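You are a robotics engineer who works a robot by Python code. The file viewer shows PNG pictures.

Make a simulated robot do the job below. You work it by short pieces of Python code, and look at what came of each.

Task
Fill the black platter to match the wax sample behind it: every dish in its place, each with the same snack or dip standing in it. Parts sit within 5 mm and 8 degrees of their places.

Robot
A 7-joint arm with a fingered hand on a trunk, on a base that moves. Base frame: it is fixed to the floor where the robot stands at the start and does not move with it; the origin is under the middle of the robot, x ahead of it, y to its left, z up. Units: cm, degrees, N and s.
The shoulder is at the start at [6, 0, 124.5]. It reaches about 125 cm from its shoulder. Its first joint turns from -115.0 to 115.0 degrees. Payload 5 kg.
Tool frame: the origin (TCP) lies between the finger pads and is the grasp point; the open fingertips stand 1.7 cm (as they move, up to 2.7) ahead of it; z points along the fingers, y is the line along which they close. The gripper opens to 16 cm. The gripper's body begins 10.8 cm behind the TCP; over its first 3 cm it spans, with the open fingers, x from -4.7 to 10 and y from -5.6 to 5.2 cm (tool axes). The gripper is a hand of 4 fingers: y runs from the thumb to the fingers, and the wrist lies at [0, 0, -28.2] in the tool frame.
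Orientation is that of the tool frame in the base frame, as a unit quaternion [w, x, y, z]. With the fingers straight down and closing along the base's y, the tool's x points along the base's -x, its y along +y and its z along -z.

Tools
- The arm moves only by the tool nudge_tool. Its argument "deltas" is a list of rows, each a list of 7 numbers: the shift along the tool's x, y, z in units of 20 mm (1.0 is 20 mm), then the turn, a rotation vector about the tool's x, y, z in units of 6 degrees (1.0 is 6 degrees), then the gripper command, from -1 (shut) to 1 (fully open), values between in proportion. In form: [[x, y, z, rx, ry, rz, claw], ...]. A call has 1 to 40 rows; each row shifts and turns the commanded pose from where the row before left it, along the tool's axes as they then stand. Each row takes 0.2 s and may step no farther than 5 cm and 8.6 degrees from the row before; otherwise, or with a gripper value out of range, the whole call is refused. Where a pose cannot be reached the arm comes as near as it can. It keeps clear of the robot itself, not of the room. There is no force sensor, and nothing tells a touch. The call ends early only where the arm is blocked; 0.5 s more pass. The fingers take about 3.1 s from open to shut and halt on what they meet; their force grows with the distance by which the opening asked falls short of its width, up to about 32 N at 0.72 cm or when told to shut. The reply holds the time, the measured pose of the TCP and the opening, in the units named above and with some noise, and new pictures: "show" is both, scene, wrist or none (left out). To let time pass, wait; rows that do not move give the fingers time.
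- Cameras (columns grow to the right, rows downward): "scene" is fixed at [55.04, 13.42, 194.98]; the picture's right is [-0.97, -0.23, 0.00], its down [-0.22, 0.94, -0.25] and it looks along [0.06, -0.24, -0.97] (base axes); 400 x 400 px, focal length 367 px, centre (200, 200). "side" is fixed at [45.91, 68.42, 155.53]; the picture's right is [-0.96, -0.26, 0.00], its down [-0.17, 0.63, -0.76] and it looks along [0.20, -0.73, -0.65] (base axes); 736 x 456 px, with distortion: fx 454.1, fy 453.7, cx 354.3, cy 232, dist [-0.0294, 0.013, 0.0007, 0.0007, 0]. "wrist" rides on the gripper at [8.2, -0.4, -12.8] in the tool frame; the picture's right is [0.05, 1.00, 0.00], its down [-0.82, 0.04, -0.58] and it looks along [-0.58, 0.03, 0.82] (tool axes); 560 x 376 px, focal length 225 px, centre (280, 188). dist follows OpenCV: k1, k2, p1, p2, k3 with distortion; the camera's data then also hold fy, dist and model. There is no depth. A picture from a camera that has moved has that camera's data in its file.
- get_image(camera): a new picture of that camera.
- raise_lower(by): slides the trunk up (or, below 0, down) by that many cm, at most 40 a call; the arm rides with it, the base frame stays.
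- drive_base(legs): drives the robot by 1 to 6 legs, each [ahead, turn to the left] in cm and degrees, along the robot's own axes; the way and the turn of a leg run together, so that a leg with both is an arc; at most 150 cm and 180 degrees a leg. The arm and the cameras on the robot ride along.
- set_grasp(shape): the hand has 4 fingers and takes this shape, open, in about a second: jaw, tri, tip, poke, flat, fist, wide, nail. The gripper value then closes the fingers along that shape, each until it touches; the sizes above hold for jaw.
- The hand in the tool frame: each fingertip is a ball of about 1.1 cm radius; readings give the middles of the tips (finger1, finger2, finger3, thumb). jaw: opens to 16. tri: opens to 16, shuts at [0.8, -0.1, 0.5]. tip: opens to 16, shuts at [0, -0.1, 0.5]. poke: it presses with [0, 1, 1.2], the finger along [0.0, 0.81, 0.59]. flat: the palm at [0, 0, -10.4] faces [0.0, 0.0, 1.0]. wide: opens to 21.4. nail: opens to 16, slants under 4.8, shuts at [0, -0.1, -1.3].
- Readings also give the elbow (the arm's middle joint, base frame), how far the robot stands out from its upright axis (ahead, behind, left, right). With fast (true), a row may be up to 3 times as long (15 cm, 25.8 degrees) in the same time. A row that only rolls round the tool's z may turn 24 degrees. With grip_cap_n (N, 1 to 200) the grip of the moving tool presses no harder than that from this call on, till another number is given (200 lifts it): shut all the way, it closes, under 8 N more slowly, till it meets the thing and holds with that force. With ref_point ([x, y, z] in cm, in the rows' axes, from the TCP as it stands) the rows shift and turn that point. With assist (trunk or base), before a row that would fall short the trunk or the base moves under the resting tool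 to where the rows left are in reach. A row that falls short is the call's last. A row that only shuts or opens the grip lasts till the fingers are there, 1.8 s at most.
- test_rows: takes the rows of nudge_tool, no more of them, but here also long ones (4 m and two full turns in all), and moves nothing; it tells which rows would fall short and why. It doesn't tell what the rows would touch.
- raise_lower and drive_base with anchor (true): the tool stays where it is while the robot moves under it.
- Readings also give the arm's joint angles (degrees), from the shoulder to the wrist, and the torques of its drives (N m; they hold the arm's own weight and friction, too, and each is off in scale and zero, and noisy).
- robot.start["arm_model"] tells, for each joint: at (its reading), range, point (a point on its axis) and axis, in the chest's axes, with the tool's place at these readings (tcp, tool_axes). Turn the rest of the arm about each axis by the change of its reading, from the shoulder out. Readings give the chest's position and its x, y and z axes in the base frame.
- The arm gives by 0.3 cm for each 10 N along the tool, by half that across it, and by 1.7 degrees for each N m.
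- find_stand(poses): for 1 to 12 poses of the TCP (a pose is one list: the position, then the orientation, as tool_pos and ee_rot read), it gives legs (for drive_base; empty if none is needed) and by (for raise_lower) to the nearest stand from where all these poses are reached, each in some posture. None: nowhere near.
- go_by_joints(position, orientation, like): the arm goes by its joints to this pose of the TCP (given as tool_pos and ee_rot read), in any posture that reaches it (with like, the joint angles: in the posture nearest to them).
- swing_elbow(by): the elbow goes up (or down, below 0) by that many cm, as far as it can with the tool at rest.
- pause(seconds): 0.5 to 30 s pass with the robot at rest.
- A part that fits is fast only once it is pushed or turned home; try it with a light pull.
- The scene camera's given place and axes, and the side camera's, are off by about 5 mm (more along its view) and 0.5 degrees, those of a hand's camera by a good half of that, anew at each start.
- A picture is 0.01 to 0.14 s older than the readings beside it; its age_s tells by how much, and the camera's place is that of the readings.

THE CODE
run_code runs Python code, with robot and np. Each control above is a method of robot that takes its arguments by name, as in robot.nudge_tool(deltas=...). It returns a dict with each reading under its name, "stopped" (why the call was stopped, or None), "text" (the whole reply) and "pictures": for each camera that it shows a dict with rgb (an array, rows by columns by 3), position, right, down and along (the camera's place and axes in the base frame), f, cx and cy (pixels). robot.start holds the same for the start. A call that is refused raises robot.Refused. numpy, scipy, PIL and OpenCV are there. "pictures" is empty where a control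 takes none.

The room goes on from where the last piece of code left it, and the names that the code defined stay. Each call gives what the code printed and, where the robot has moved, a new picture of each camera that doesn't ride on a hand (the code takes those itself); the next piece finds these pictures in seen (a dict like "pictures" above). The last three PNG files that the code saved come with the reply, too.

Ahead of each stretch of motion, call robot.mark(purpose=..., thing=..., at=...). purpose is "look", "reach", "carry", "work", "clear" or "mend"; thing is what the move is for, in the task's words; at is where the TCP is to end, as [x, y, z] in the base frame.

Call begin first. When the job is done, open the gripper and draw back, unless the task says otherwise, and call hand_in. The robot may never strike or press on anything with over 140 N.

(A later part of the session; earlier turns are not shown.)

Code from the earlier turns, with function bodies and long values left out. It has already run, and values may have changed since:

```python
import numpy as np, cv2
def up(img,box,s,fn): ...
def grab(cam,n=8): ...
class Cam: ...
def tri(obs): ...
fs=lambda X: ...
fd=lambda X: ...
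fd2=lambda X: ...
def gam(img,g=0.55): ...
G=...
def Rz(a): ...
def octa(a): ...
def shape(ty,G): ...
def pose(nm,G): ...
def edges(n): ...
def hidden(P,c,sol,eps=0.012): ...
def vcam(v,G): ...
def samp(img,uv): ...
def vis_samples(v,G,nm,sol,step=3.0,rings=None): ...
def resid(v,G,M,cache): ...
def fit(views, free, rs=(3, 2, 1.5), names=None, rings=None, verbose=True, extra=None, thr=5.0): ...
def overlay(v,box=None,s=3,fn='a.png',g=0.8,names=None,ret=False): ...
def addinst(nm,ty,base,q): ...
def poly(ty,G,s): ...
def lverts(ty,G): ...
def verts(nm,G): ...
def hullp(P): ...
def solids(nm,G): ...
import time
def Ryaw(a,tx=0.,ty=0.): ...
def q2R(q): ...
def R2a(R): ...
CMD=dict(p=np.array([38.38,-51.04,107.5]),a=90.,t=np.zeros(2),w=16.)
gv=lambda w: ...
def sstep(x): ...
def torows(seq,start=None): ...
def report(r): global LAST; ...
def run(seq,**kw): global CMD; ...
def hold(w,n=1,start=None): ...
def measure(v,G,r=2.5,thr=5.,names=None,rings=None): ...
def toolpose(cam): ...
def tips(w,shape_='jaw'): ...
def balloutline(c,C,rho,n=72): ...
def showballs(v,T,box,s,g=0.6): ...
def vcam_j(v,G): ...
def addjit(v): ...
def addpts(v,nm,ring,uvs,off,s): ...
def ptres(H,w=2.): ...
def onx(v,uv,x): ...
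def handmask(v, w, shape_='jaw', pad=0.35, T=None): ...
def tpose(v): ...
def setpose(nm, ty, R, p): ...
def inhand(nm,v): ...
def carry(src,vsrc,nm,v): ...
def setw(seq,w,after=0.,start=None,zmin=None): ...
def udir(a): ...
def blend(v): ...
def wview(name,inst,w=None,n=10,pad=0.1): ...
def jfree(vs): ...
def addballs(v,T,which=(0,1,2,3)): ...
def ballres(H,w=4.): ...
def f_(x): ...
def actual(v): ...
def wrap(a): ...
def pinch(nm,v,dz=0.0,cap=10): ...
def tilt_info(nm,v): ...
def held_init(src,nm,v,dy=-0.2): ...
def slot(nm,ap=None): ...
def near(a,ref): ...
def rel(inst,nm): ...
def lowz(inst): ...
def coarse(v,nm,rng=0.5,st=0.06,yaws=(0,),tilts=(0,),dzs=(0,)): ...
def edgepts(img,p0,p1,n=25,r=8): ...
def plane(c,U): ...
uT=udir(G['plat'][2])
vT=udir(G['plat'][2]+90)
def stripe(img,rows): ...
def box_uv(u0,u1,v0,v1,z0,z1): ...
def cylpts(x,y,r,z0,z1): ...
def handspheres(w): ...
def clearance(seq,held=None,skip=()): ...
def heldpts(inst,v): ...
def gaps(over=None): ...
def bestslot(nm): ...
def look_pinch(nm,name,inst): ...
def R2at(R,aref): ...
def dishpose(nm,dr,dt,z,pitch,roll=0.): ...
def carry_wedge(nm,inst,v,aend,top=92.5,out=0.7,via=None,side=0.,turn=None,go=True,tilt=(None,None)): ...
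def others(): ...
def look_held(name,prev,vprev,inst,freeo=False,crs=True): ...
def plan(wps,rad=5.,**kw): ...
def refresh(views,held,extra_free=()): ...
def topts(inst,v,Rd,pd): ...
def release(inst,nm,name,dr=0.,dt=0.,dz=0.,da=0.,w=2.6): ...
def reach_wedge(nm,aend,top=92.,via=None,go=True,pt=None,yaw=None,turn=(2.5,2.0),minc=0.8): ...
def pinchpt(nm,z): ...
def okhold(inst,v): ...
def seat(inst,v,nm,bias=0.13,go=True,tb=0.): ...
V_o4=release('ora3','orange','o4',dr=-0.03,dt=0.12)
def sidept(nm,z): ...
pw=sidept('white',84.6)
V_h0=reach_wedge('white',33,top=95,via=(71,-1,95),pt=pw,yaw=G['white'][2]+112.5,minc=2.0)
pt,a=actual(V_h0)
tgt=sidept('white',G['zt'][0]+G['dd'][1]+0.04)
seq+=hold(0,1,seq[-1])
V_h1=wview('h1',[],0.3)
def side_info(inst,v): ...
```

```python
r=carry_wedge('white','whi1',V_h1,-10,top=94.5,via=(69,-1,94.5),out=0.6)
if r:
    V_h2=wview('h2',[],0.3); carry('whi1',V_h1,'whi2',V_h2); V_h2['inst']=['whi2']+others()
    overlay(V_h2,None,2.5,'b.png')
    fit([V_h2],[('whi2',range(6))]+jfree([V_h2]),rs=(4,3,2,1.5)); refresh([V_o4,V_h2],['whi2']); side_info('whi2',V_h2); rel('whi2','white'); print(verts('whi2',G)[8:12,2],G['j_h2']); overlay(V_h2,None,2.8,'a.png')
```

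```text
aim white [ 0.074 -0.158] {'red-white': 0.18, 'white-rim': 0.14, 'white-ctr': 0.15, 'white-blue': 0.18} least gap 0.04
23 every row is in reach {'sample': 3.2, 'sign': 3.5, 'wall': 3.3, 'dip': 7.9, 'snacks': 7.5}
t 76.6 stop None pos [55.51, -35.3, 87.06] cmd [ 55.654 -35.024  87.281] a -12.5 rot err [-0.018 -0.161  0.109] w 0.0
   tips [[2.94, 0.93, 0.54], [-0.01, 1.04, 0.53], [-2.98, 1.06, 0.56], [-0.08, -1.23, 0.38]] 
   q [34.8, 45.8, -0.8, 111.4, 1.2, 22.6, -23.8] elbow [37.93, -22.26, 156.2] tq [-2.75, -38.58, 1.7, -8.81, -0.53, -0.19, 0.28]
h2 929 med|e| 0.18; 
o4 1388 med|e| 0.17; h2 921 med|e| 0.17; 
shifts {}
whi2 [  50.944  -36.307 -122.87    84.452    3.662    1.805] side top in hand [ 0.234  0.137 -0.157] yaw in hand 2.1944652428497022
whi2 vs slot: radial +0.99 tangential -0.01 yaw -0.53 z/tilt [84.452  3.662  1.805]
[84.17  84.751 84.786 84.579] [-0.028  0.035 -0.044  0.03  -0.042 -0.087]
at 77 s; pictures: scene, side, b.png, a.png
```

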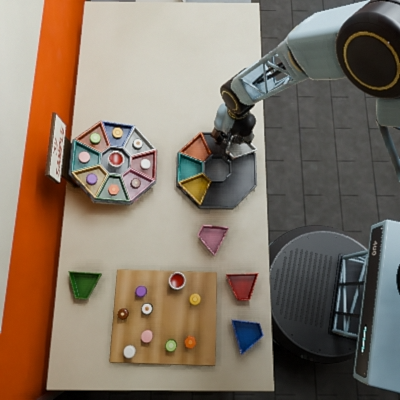

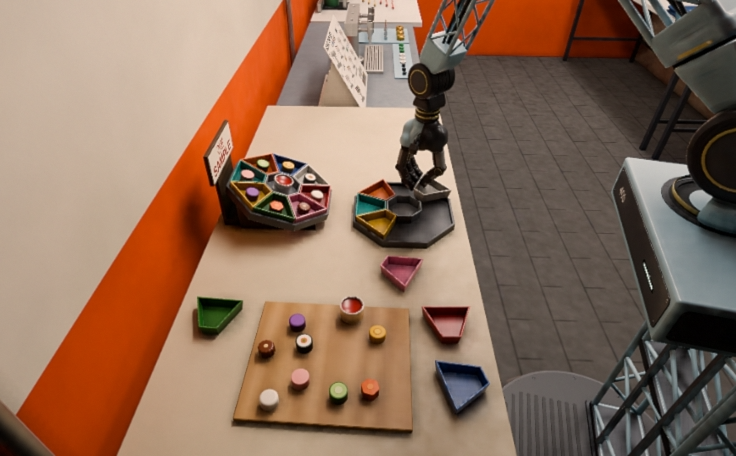

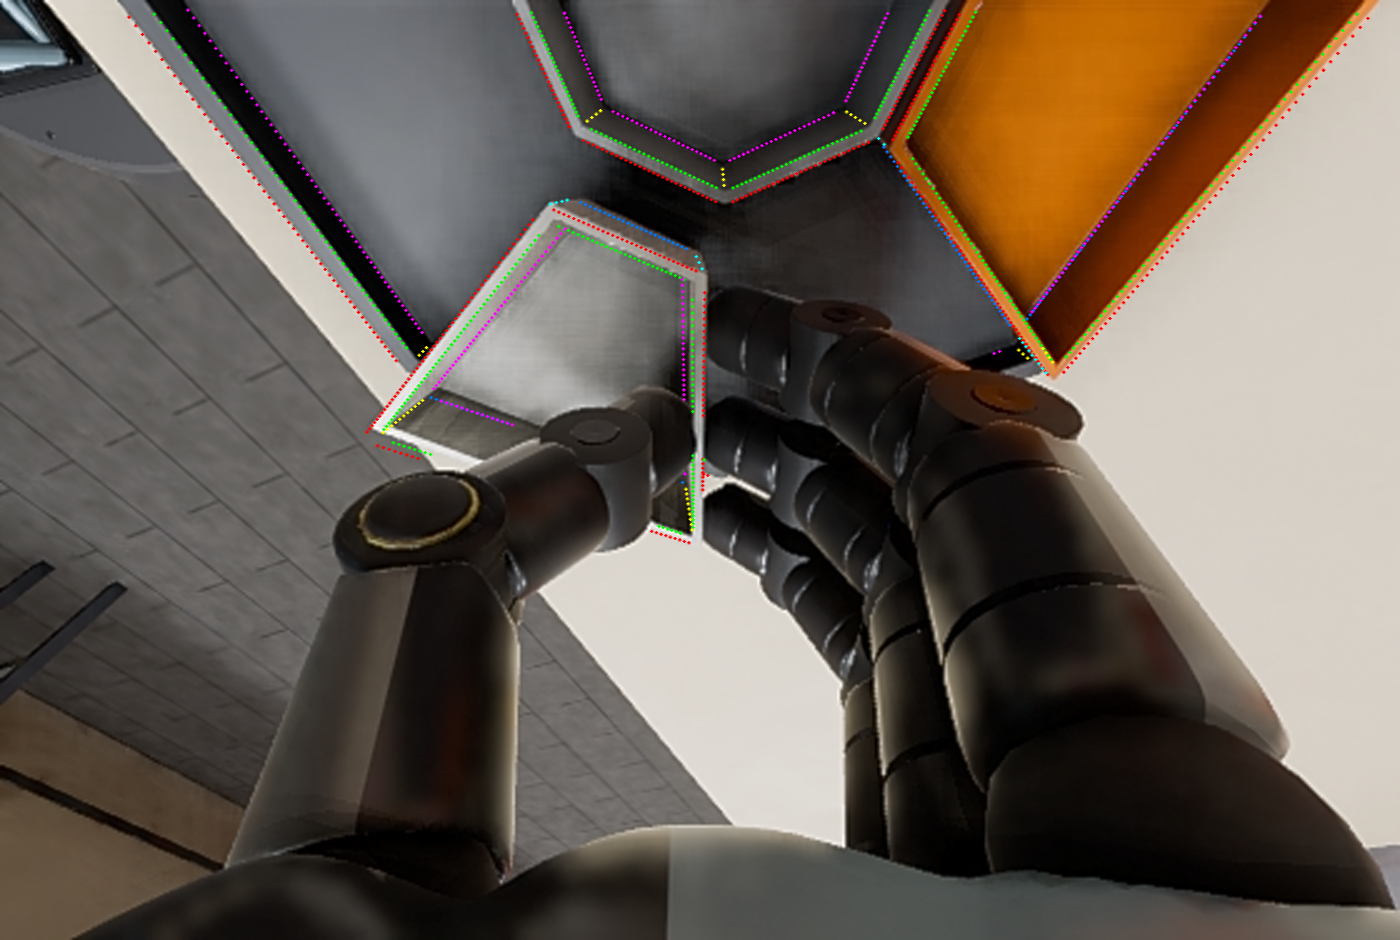

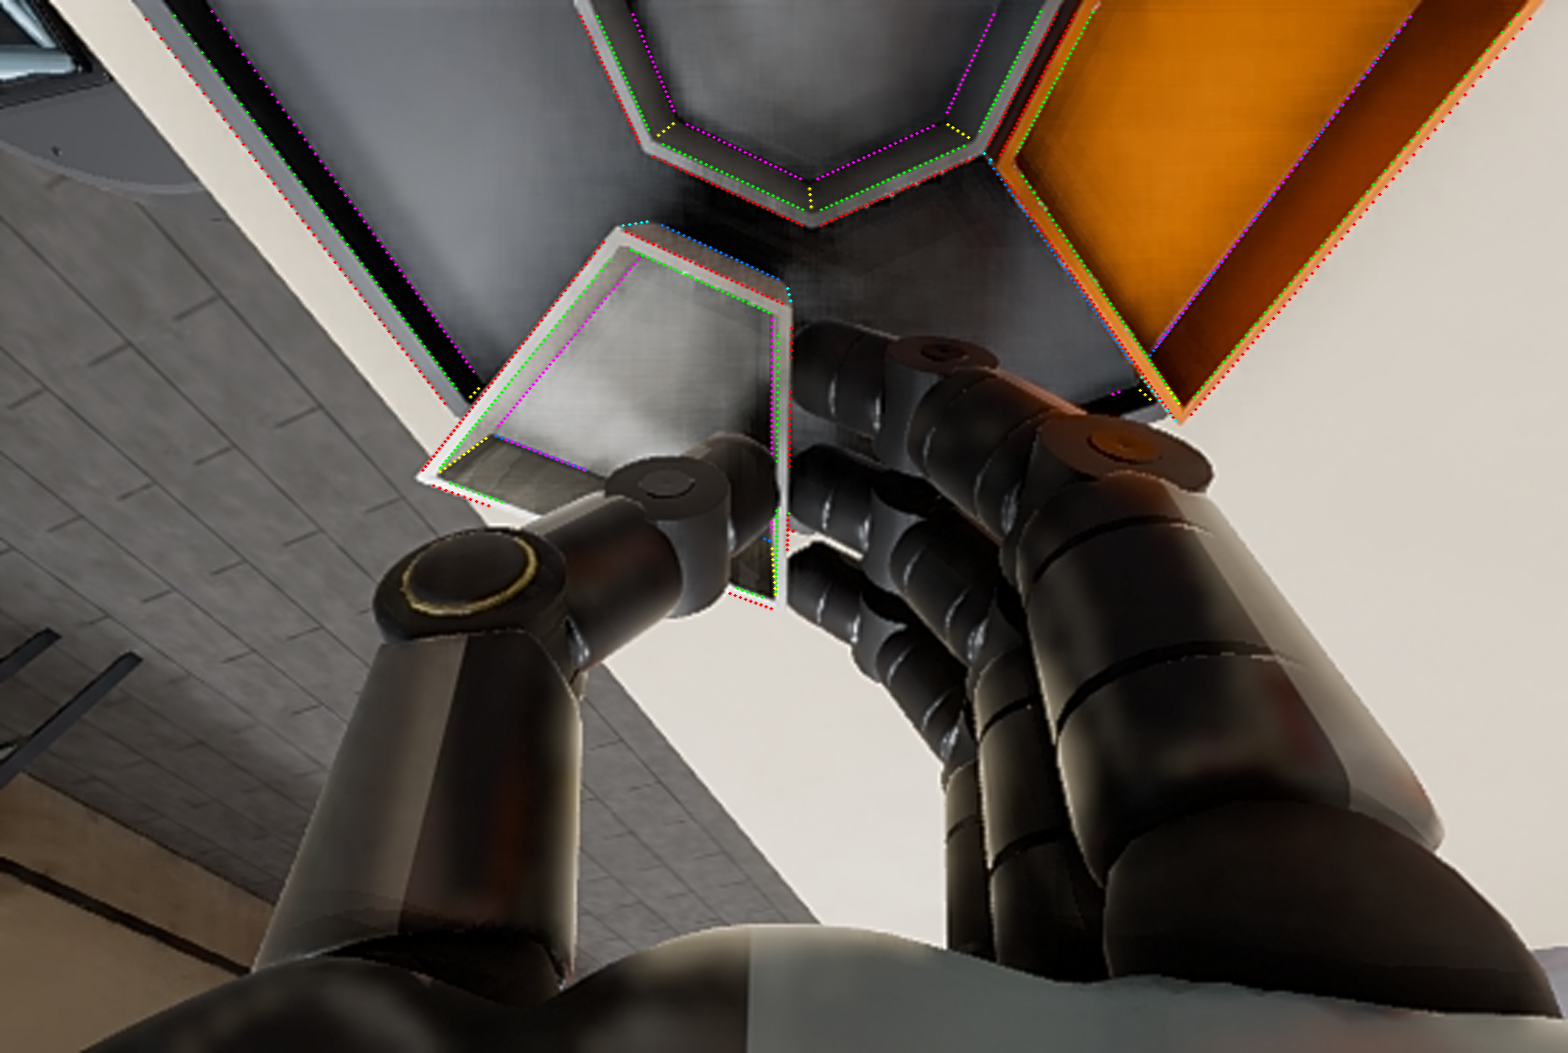

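```python
zf=G['zt'][0]+G['pd'][3]
Rd,pd=dishpose('white',0.08,-0.02,zf+0.25,-0.7,2.5)
p,a,t,pn=topts('whi2',V_h2,Rd,pd); e=tpose(V_h2)[1]-CMD['p']; p=p+0.35*e; print(p-CMD['p'],a,t,e)
h=CMD['p'][2]-p[2]-0.15
run(plan([p+[0,0,h],p],a=a,t=t,rad=0.3,vmax=0.4,turn=(0,h*0.8)))
V_h3=wview('h3',[],0.3); carry('whi2',V_h2,'whi3',V_h3); V_h3['inst']=['whi3']+others()
fit([V_h3],[('whi3',range(6))]+jfree([V_h3]),rs=(4,3,2,1.5)); side_info('whi3',V_h3); rel('whi3','white'); print(verts('whi3',G)[8:12,2],G['j_h3'],{k:round(float(x),2) for k,x in gaps({'white':G['whi3'][:3]}).items()}); overlay(V_h3,None,2.5,'a.png')
```

```text
[ 0.496  0.763 -1.574] -12.017540745018659 [ 1.961 -1.943] [-0.218 -0.323 -0.154]
t 78.1 stop None pos [56.17, -34.29, 85.79] cmd [ 56.15  -34.261  85.708] a -12.0 rot err [-0.037  0.11  -0.09 ] w 0.0
   tips [[2.94, 0.93, 0.54], [-0.01, 1.04, 0.53], [-2.98, 1.06, 0.56], [-0.08, -1.23, 0.38]] 
   q [30.7, 47.7, -3.3, 109.9, 0.2, 23.6, -21.2] elbow [40.03, -20.36, 154.65] tq [-2.31, -39.25, 0.32, -8.88, -0.56, -0.18, 0.33]
h3 1105 med|e| 0.18; 
whi3 [  51.589  -35.584 -122.139   83.269    2.358   -0.375] side top in hand [ 0.243  0.145 -0.164] yaw in hand 2.2183250142022928
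whi3 vs slot: radial +0.03 tangential +0.15 yaw +0.20 z/tilt [83.269  2.358 -0.375]
[83.08  83.454 83.288 83.155] [ 0.006  0.124  0.022  0.088 -0.067  0.001] {'yellow-rim': 0.33, 'yellow-ctr': 0.09, 'teal-rim': 0.29, 'teal-ctr': 0.19, 'teal-yellow': 0.04, 'orange-rim': 0.17, 'orange-ctr': 0.31, 'orange-teal': 0.13, 'white-rim': 0.16, 'white-ctr': 0.1}
at 78 s; pictures: scene, side, a.png
```

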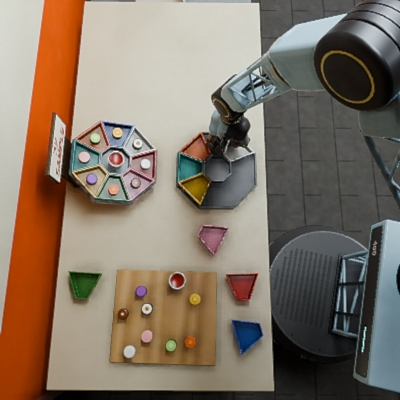

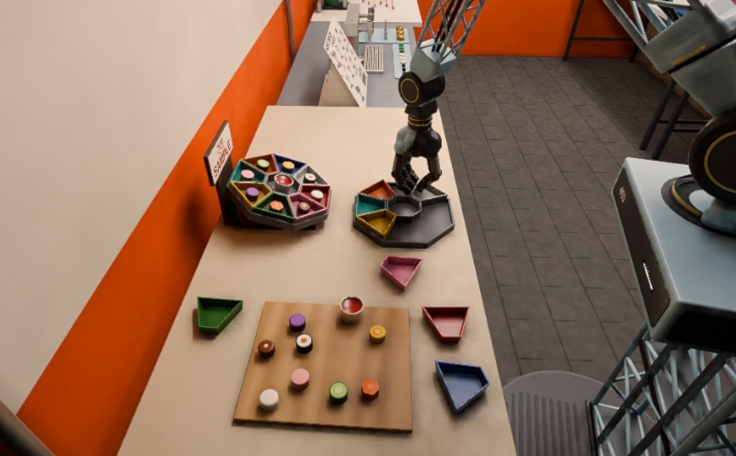

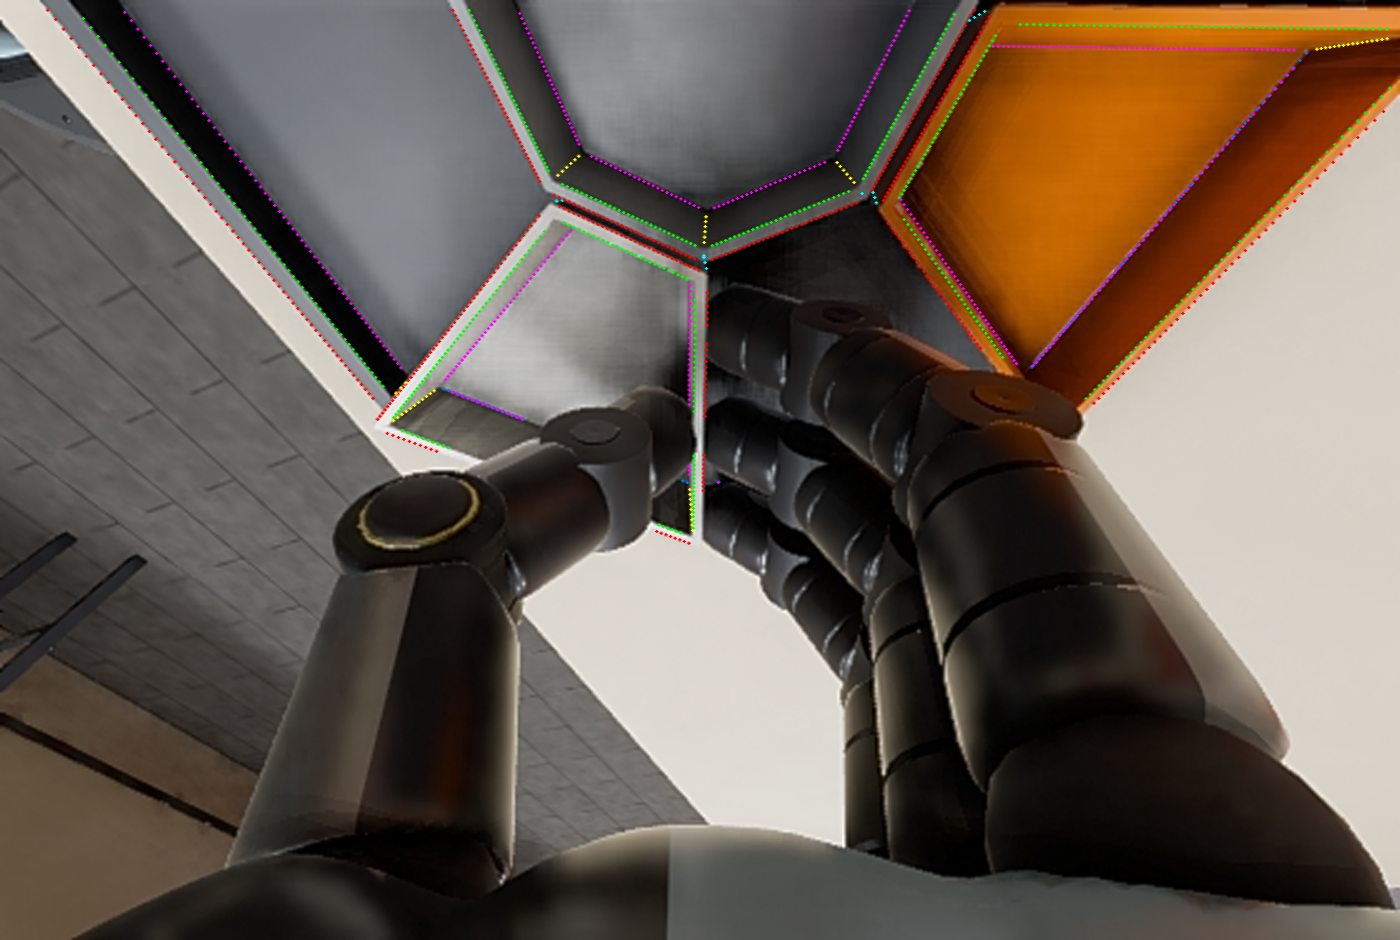

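```python
V_h4=release('whi3','white','h4',dr=0.03,dt=-0.17,dz=-0.17)
overlay(V_h4,None,2.5,'a.png')
```

```text
t 78.7 stop None pos [56.09, -34.46, 85.7] cmd [ 55.99  -34.195  85.538] a -12.0 rot err [-0.215 -0.034 -0.084] w 0.0
   tips [[2.94, 0.93, 0.54], [-0.01, 1.04, 0.53], [-2.98, 1.06, 0.56], [-0.08, -1.23, 0.38]] 
   q [30.7, 47.7, -3.4, 110.2, 0.1, 23.1, -21.2] elbow [40.03, -20.36, 154.65] tq [-2.88, -36.59, 0.59, -7.32, -0.54, 0.0, 0.33]
t 80.4 stop None pos [55.94, -34.33, 85.76] cmd [ 55.99  -34.195  85.538] a -12.0 rot err [-0.227 -0.194  0.097] w 2.77
   tips [[3.0, 2.26, 0.68], [-0.06, 2.26, 0.64], [-3.01, 2.93, 0.52], [-0.03, -2.55, 0.4]] 
   q [30.6, 47.6, -3.5, 110.3, 0.1, 23.0, -21.0] elbow [39.93, -20.36, 155.09] tq [-2.9, -36.9, 0.59, -9.39, -0.55, -0.41, 0.36]
h4 1083 med|e| 0.19; 
h4 1081 med|e| 0.17; 
shifts {'orangeP': [0.02, 0.02, 0.16]}
whiteP vs slot: radial +0.10 tangential -0.32 yaw -1.21 z/tilt [0. 0. 0.]
free fit z/tilt [82.895  0.002  0.408] floor 82.89290740767206
{'yellow-rim': 0.33, 'yellow-ctr': 0.07, 'teal-rim': 0.29, 'teal-ctr': 0.17, 'teal-yellow': 0.04, 'orange-rim': 0.15, 'orange-ctr': 0.32, 'orange-teal': 0.1, 'white-rim': 0.0, 'white-ctr': 0.15} ctr [-0.17   0.033 90.126]
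at 80 s; pictures: scene, side, a.png
```

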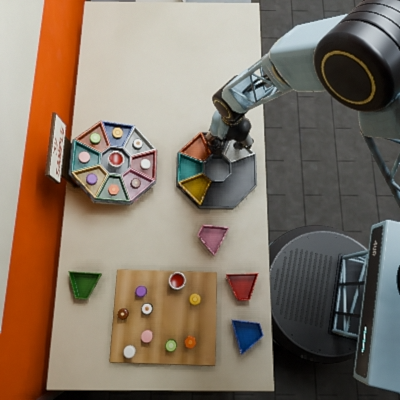

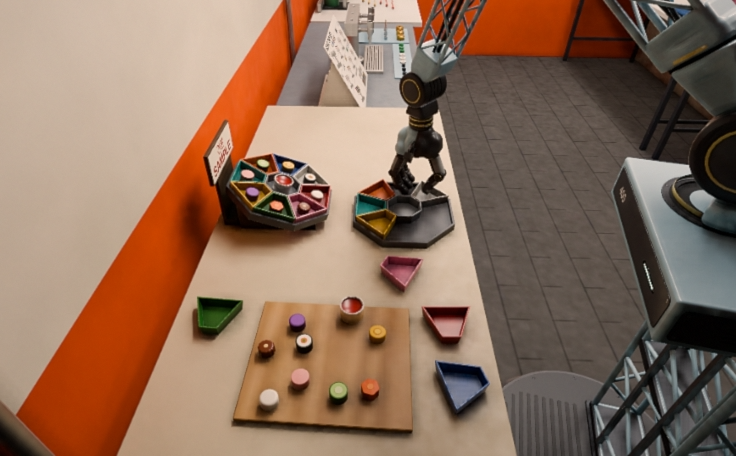

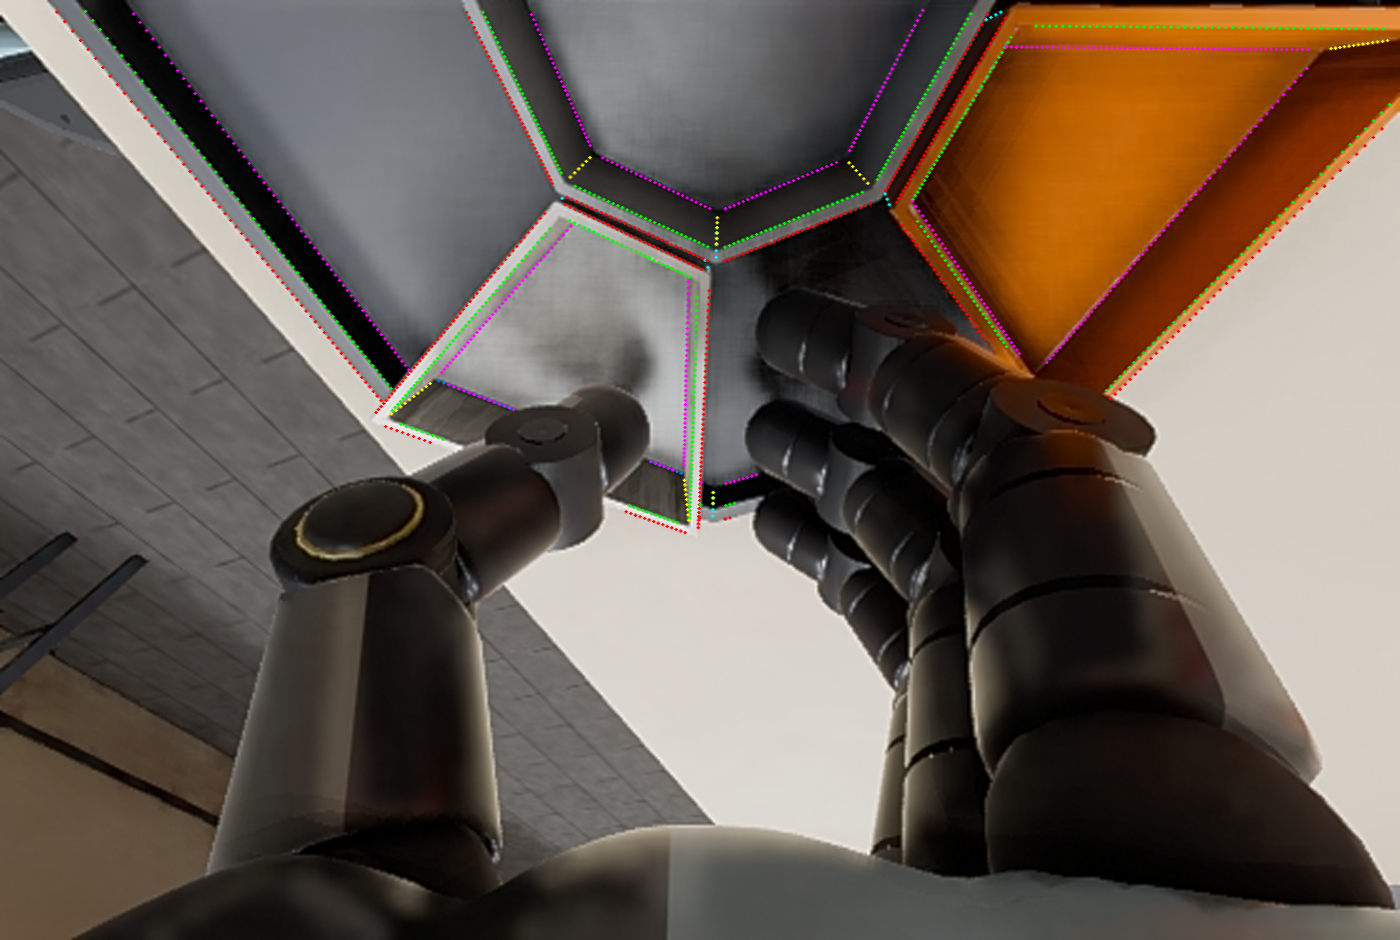

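```python
V_b0=reach_wedge('blue',29,top=92.5)
if V_b0: overlay(V_b0,None,2.5,'a.png')
```

```text
19 every row is in reach {'sample': 15.5, 'sign': 40.2, 'wall': 48.7, 'dip': 8.3, 'snacks': 2.0}
t 84.8 stop None pos [41.64, 22.67, 87.42] cmd [41.69  22.715 87.6  ] a 28.8 rot err [ 0.04  -0.157  0.345] w 2.54
   tips [[3.0, 2.26, 0.68], [-0.1, 2.4, 0.57], [-3.0, 2.32, 0.58], [-0.03, -2.55, 0.4]] 
   q [-32.7, 37.9, -0.2, 137.3, 0.5, 4.9, 3.5] elbow [34.48, 18.5, 161.06] tq [-1.94, -29.35, 1.77, -3.47, -0.55, -0.33, 0.26]
blue_h 253 med|e| 0.18; 
blue [41.827 22.737 28.912] moved by [ 0.093 -0.001  0.16 ]
at 85 s; pictures: scene, side, a.png
```

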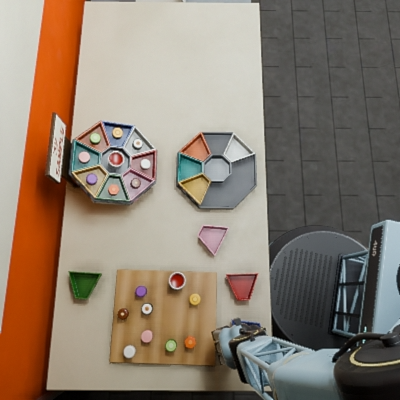

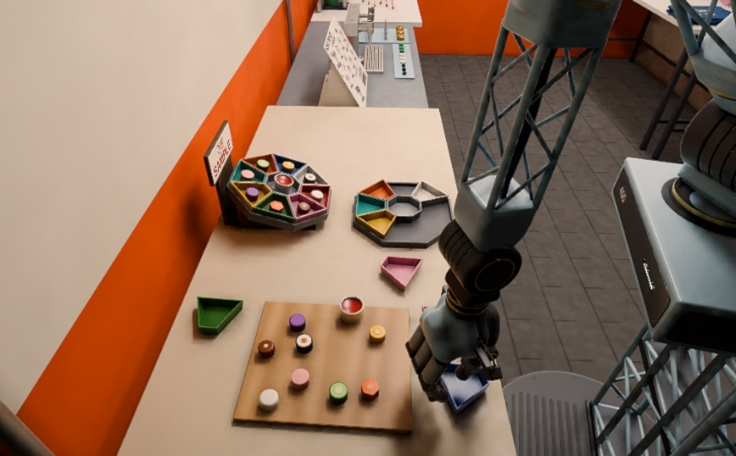

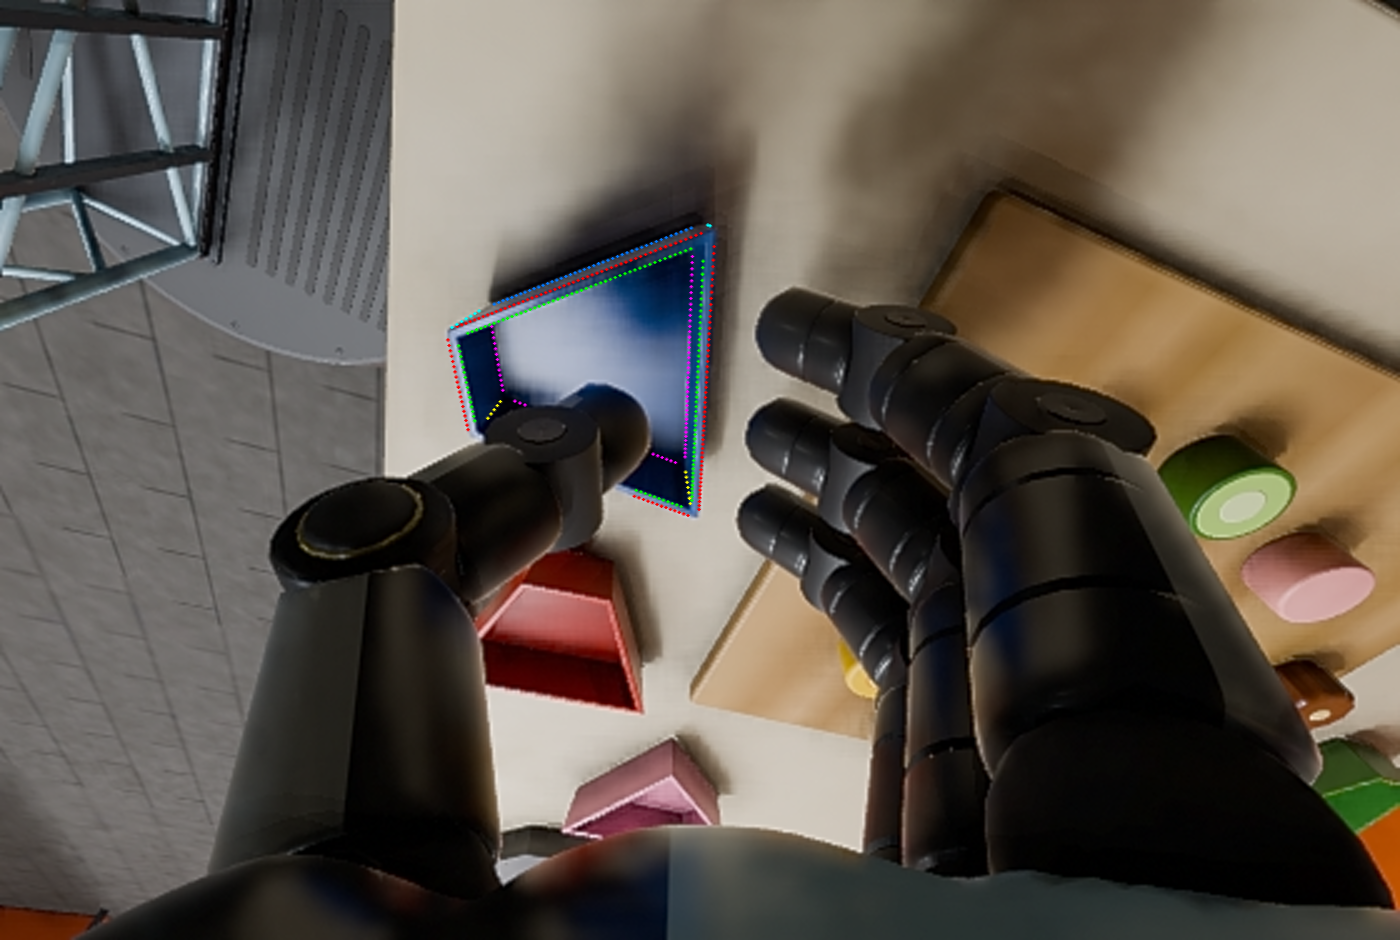

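```python
_bestslot=bestslot
AIM={'blue':np.array([0.02,-0.15])}
def bestslot(nm):
    r=_bestslot(nm); return AIM.get(nm,r)
pinch('blue',V_b0,dz=0.04); time.sleep(0.3)
V_b1=look_pinch('blue','b1','blu1'); overlay(V_b1,(130,40,450,280),3,'b.png')
if okhold('blu1',V_b1):
    r=carry_wedge('blue','blu1',V_b1,-77,top=93,out=0.9)
    if r:
        V_b2=look_held('b2','blu1',V_b1,'blu2'); refresh([V_h4,V_b2],['blu2']); rel('blu2','blue'); overlay(V_b2,None,2.8,'a.png')
```

```text
actual [41.631 22.661 87.364] 28.580630460761085 target [41.783 22.713 84.604] 28.9121284222131
t 87.4 stop None pos [41.84, 22.78, 84.7] cmd [41.842 22.767 84.84 ] a 29.1 rot err [ 0.099 -0.058  0.165] w 0.03
   tips [[2.96, 0.81, 0.58], [-0.02, 1.07, 0.62], [-2.98, 1.1, 0.59], [0.03, -1.25, 0.37]] 
   q [-32.6, 41.8, -0.1, 136.0, 0.2, 2.3, 3.2] elbow [36.58, 19.68, 158.86] tq [-2.77, -30.83, 2.07, -4.2, -0.58, -0.16, 0.41]
b1 197 med|e| 0.23; 
blu1 [41.889 22.895 30.279 82.219  1.351 -2.422] wall top in hand [ 0.026 -0.041 -0.089] yaw in hand 1.11
aim blue [ 0.024 -0.185] {'white-blue': 0.2, 'blue-rim': 0.19, 'blue-ctr': 0.24, 'blue-orange': 0.2} least gap 0.00
24 every row is in reach {'sample': 14.8, 'sign': 33.3, 'wall': 41.8, 'dip': 7.7, 'snacks': 1.7}
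t 92.7 stop None pos [60.82, -38.2, 87.31] cmd [ 60.622 -37.957  87.262] a -78.5 rot err [-0.342 -0.035  0.18 ] w 0.03
   tips [[2.96, 0.81, 0.58], [-0.02, 0.94, 0.6], [-2.99, 1.02, 0.57], [0.03, -1.25, 0.37]] 
   q [22.1, 50.5, -16.9, 102.1, 25.7, 30.8, 23.2] elbow [43.66, -16.91, 152.97] tq [-2.41, -41.22, -3.5, -9.7, -0.63, -0.3, 0.29]
b2 1322 med|e| 0.17; 
blu2 [ 60.797 -38.434 -76.065  84.851   0.824  -3.653] wall top in hand [ 0.049  0.071 -0.037] yaw in hand 2.40
jit [-0.044  0.069  0.038  0.069 -0.08   0.072]
h4 1081 med|e| 0.19; b2 1337 med|e| 0.15; 
shifts {'yellowP': [-0.02, 0.05, -0.0], 'tealP': [-0.0, 0.02, 0.05]}
blu2 vs slot: radial +1.33 tangential -0.19 yaw +1.23 z/tilt [84.841  0.843 -3.656]
at 93 s; pictures: scene, side, b.png, a.png
```

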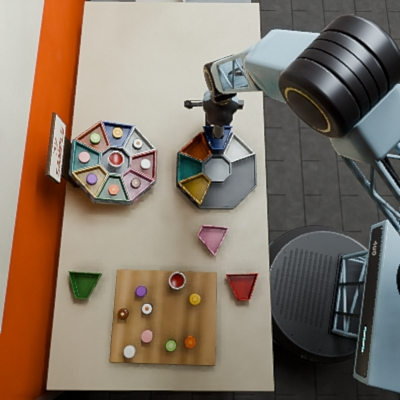

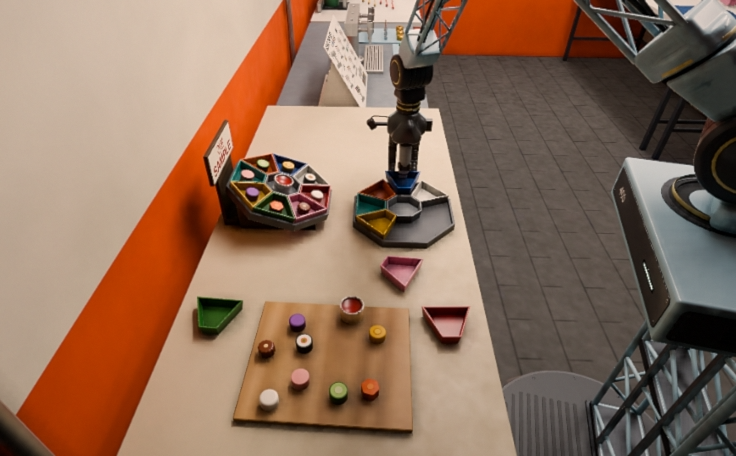

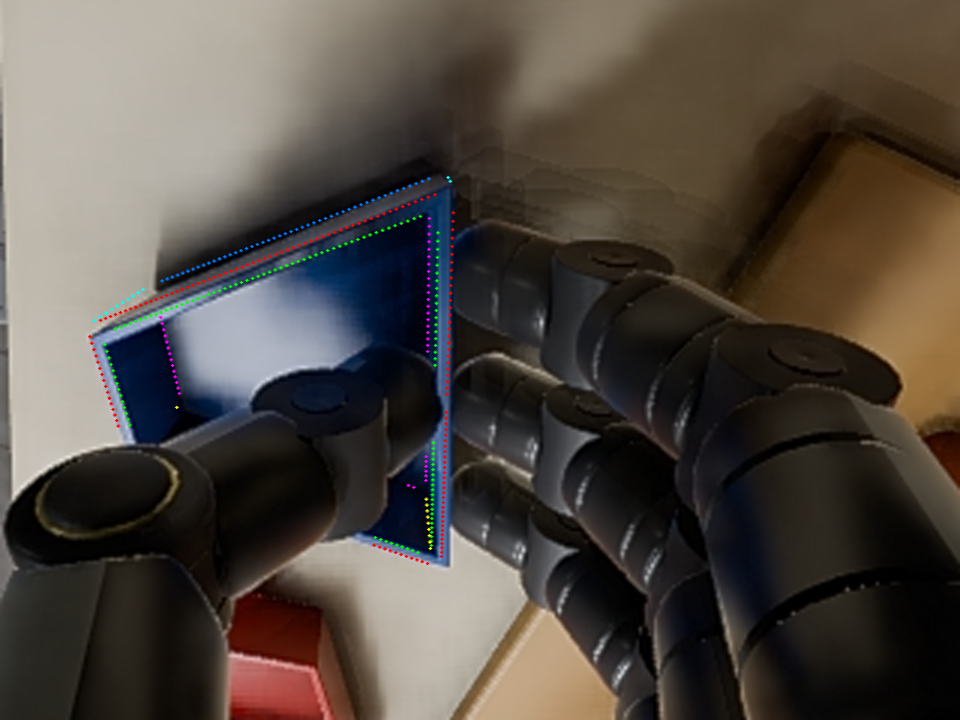

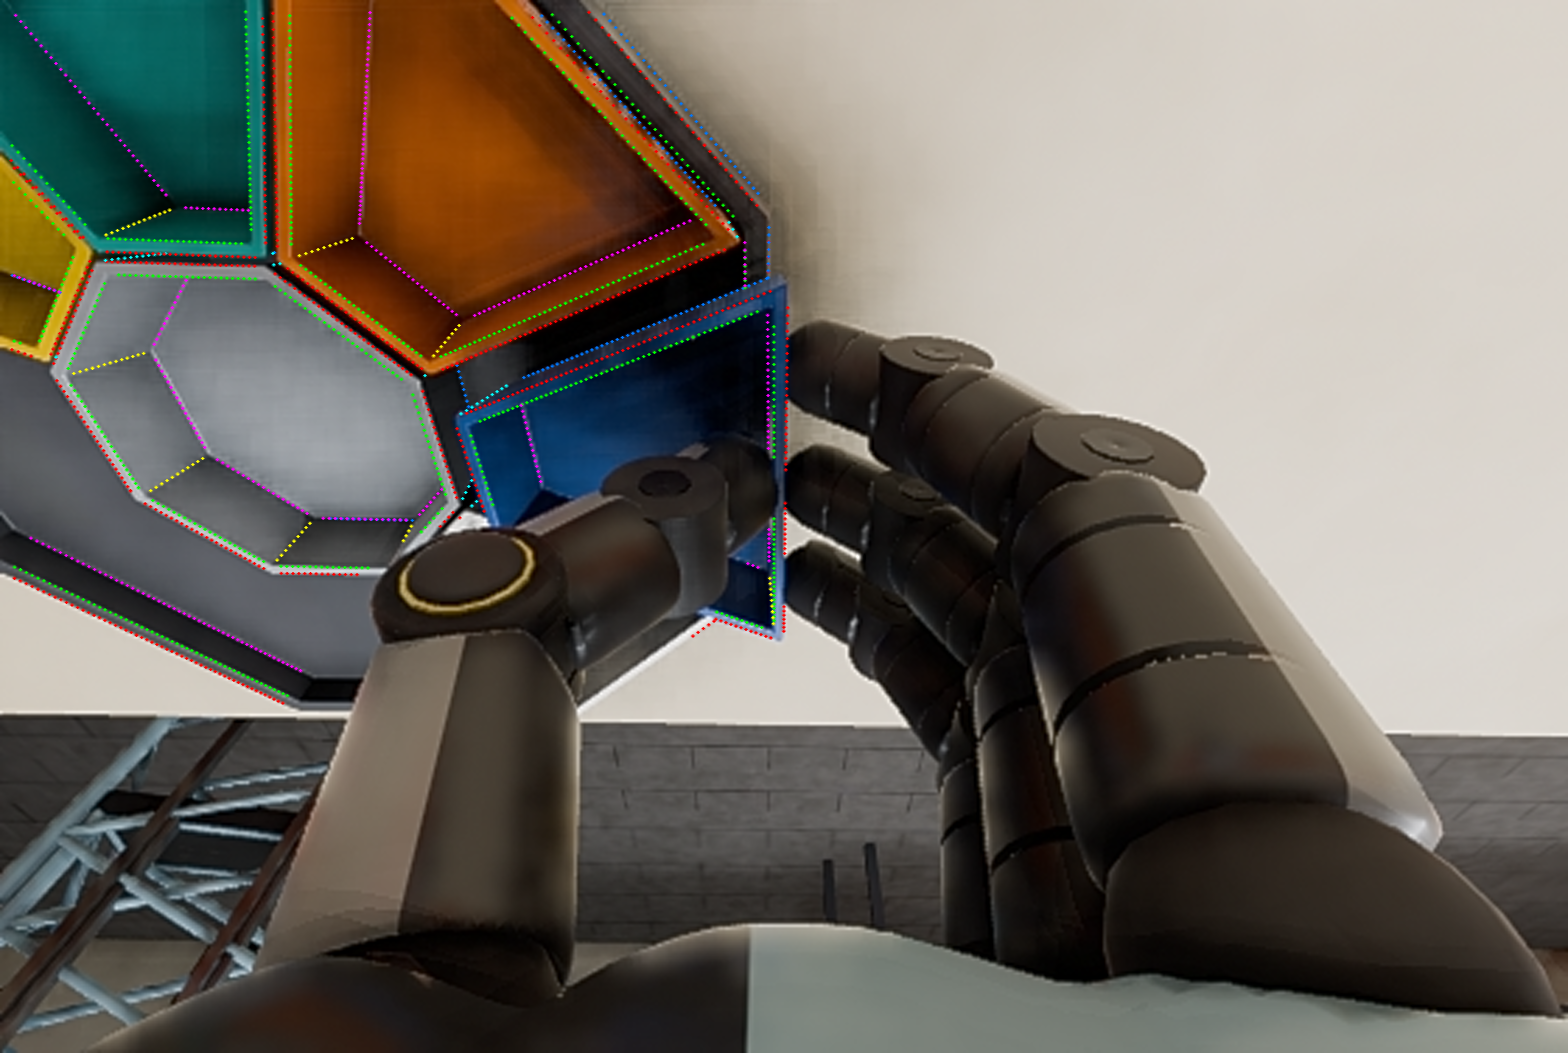

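```python
def seat(inst,v,nm,bias=0.13,go=True,tb=0.,ke=0.35):
    aim=bestslot(nm); zf=G['zt'][0]+G['pd'][3]; zr=G['zt'][0]+G['pd'][2]
    Rh,ph=inhand(inst,v); top=(ph+Rh@np.array([0,0,G['dd'][1]]))[2]; ztip=np.mean([f[2] for f in LAST['fingertips'][:3]])
    zo=max(zr+1.12+ztip-top-G['dd'][1],zf+0.1); pitch=-min(np.degrees((zo-zf-0.03)/7.3),4.)
    if abs(pitch-G[inst][5])<0.8 : pitch=G[inst][5]; zo=max(zo,zf-np.radians(pitch)*7.3)
    Rd,pd=dishpose(nm,aim[0]+bias,aim[1]+tb,zo,pitch,0. if abs(G[inst][4])>0.6 else G[inst][4])
    p,a,t,pn=topts(inst,v,Rd,pd)
    e=tpose(v)[1]-CMD['p']; p=p+ke*e+[0,0,-0.04]
    h=max(0,zr+0.3-zo); h=min(h,CMD['p'][2]-p[2])
    print('outer gap %.2f pitch %.1f tcp'%(zo-zf,pitch),pn,'move',p-CMD['p'],a,t,'e',e)
    if go: return run(plan([p+[0,0,h],p],a=a,t=t,rad=0.3,vmax=0.42,turn=(0,h+0.2)))
def rg(d): return {k:round(float(x),2) for k,x in d.items()}
seat('blu2',V_b2,'blue')
V_b3=look_held('b3','blu2',V_b2,'blu3'); rel('blu3','blue'); print(lowz('blu3'),rg(gaps({'blue':G['blu3'][:3]}))); overlay(V_b3,None,2.5,'a.png')
```

```text
aim blue [ 0.019 -0.193] {'white-blue': 0.2, 'blue-rim': 0.19, 'blue-ctr': 0.26, 'blue-orange': 0.2} least gap 0.01
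outer gap 0.33 pitch -2.4 tcp [ 60.464 -37.086  85.688] move [-0.165  1.029 -1.636] -79.7049105722138 [ 1.236 -0.895] e [ 0.012 -0.244  0.034]
t 94.5 stop None pos [60.45, -37.17, 85.88] cmd [ 60.456 -36.928  85.626] a -79.7 rot err [-0.16   0.414 -0.263] w 0.03
   tips [[2.96, 0.68, 0.6], [-0.02, 0.94, 0.6], [-2.99, 1.02, 0.57], [0.03, -1.25, 0.37]] 
   q [22.1, 52.0, -16.4, 101.8, 26.2, 31.2, 24.0] elbow [44.2, -16.66, 151.89] tq [-4.47, -36.55, -0.71, -7.42, -0.6, 0.27, 0.09]
b3 1391 med|e| 0.15; 
blu3 [ 60.467 -37.323 -76.734  83.234   0.981  -2.134] wall top in hand [0.012 0.064 0.041] yaw in hand 2.70
jit [-0.028  0.02   0.033  0.11   0.026 -0.039]
blu3 vs slot: radial +0.20 tangential -0.25 yaw +0.61 z/tilt [83.234  0.981 -2.134]
82.93257996011346 {'yellow-rim': 0.3, 'yellow-ctr': 0.09, 'teal-rim': 0.3, 'teal-ctr': 0.18, 'teal-yellow': 0.07, 'orange-rim': 0.18, 'orange-ctr': 0.31, 'orange-teal': 0.13, 'white-rim': 0.01, 'white-ctr': 0.15, 'white-blue': 0.16, 'blue-rim': -0.05, 'blue-ctr': 0.42, 'blue-orange': 0.36}
at 94 s; pictures: scene, side, a.png
```

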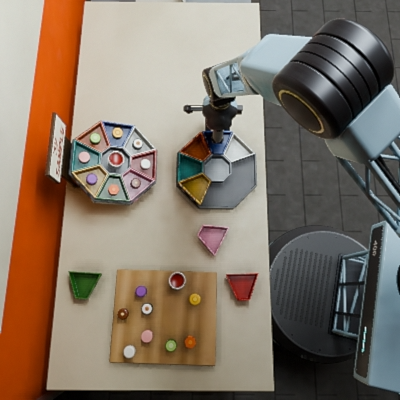

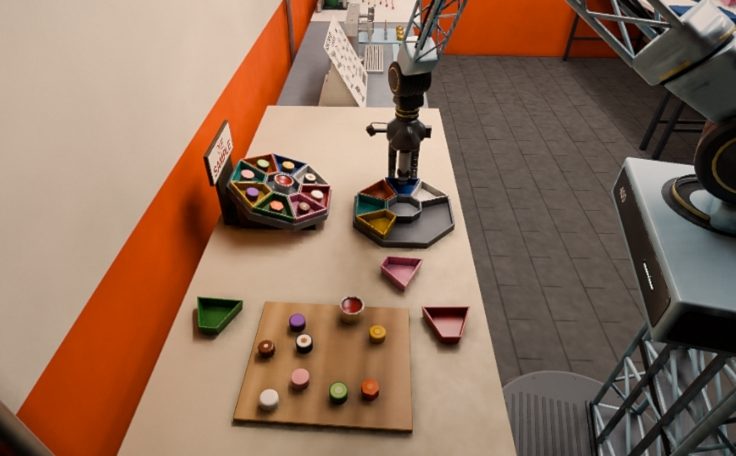

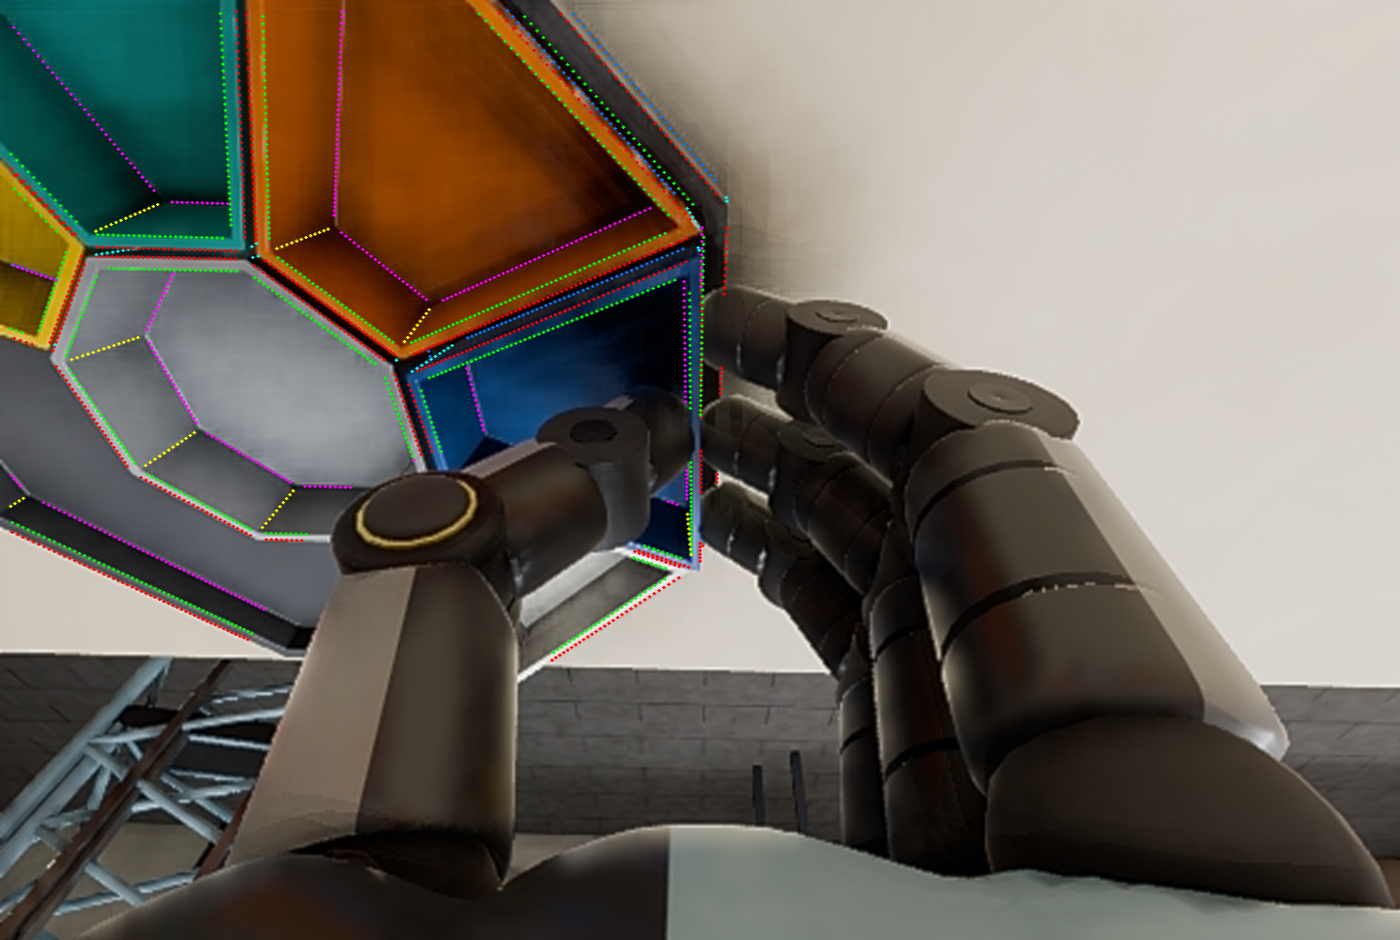

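```python
V_b4=release('blu3','blue','b4',dr=0.0,dt=0.13,dz=0.2,da=-0.4)
rel('whiteP','white'); rel('orangeP','orange')
overlay(V_b4,None,2.5,'a.png')
```

```text
t 95.2 stop None pos [60.58, -37.09, 85.89] cmd [ 60.583 -36.899  85.826] a -80.1 rot err [-0.244  0.059 -0.088] w 0.03
   tips [[3.06, 0.87, 0.52], [0.0, 1.06, 0.61], [-2.99, 1.02, 0.57], [0.04, -1.26, 0.38]] 
   q [21.6, 52.0, -16.8, 101.7, 26.3, 31.5, 24.8] elbow [44.32, -16.64, 151.71] tq [-2.38, -39.66, -3.93, -10.57, -0.73, -0.27, 0.38]
t 96.5 stop None pos [60.55, -37.08, 85.78] cmd [ 60.583 -36.899  85.826] a -80.1 rot err [-0.225 -0.169 -0.085] w 2.59
   tips [[2.89, 2.41, 0.64], [0.0, 2.29, 0.56], [-2.98, 2.41, 0.68], [0.07, -2.54, 0.45]] 
   q [21.5, 52.2, -16.9, 101.5, 26.2, 31.7, 24.9] elbow [44.98, -16.49, 151.82] tq [-2.74, -41.64, -3.13, -9.76, -0.62, -0.09, 0.58]
b4 1103 med|e| 0.27; 
b4 1349 med|e| 0.16; 
shifts {'ctrP': [0.06, 0.03, 0.08], 'tealP': [-0.15, -0.13, -0.06], 'orangeP': [0.05, 0.02, -0.07], 'whiteP': [0.07, 0.03, -0.0], 'blueP': [-0.03, -0.01, 0.19]}
blueP vs slot: radial +0.03 tangential -0.10 yaw +1.09 z/tilt [0. 0. 0.]
free fit z/tilt [82.839 -0.163  0.673] floor 82.89290740767206
{'yellow-rim': 0.3, 'yellow-ctr': 0.02, 'teal-rim': 0.46, 'teal-ctr': -0.06, 'teal-yellow': 0.06, 'orange-rim': 0.15, 'orange-ctr': 0.32, 'orange-teal': -0.05, 'white-rim': 0.07, 'white-ctr': 0.15, 'white-blue': 0.11, 'blue-rim': 0.08, 'blue-ctr': 0.26, 'blue-orange': 0.19} ctr [-0.118  0.081 90.128]
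whiteP vs slot: radial +0.03 tangential -0.30 yaw -1.23 z/tilt [0. 0. 0.]
orangeP vs slot: radial +0.03 tangential -0.07 yaw +0.34 z/tilt [0. 0. 0.]
at 97 s; pictures: scene, side, a.png
```

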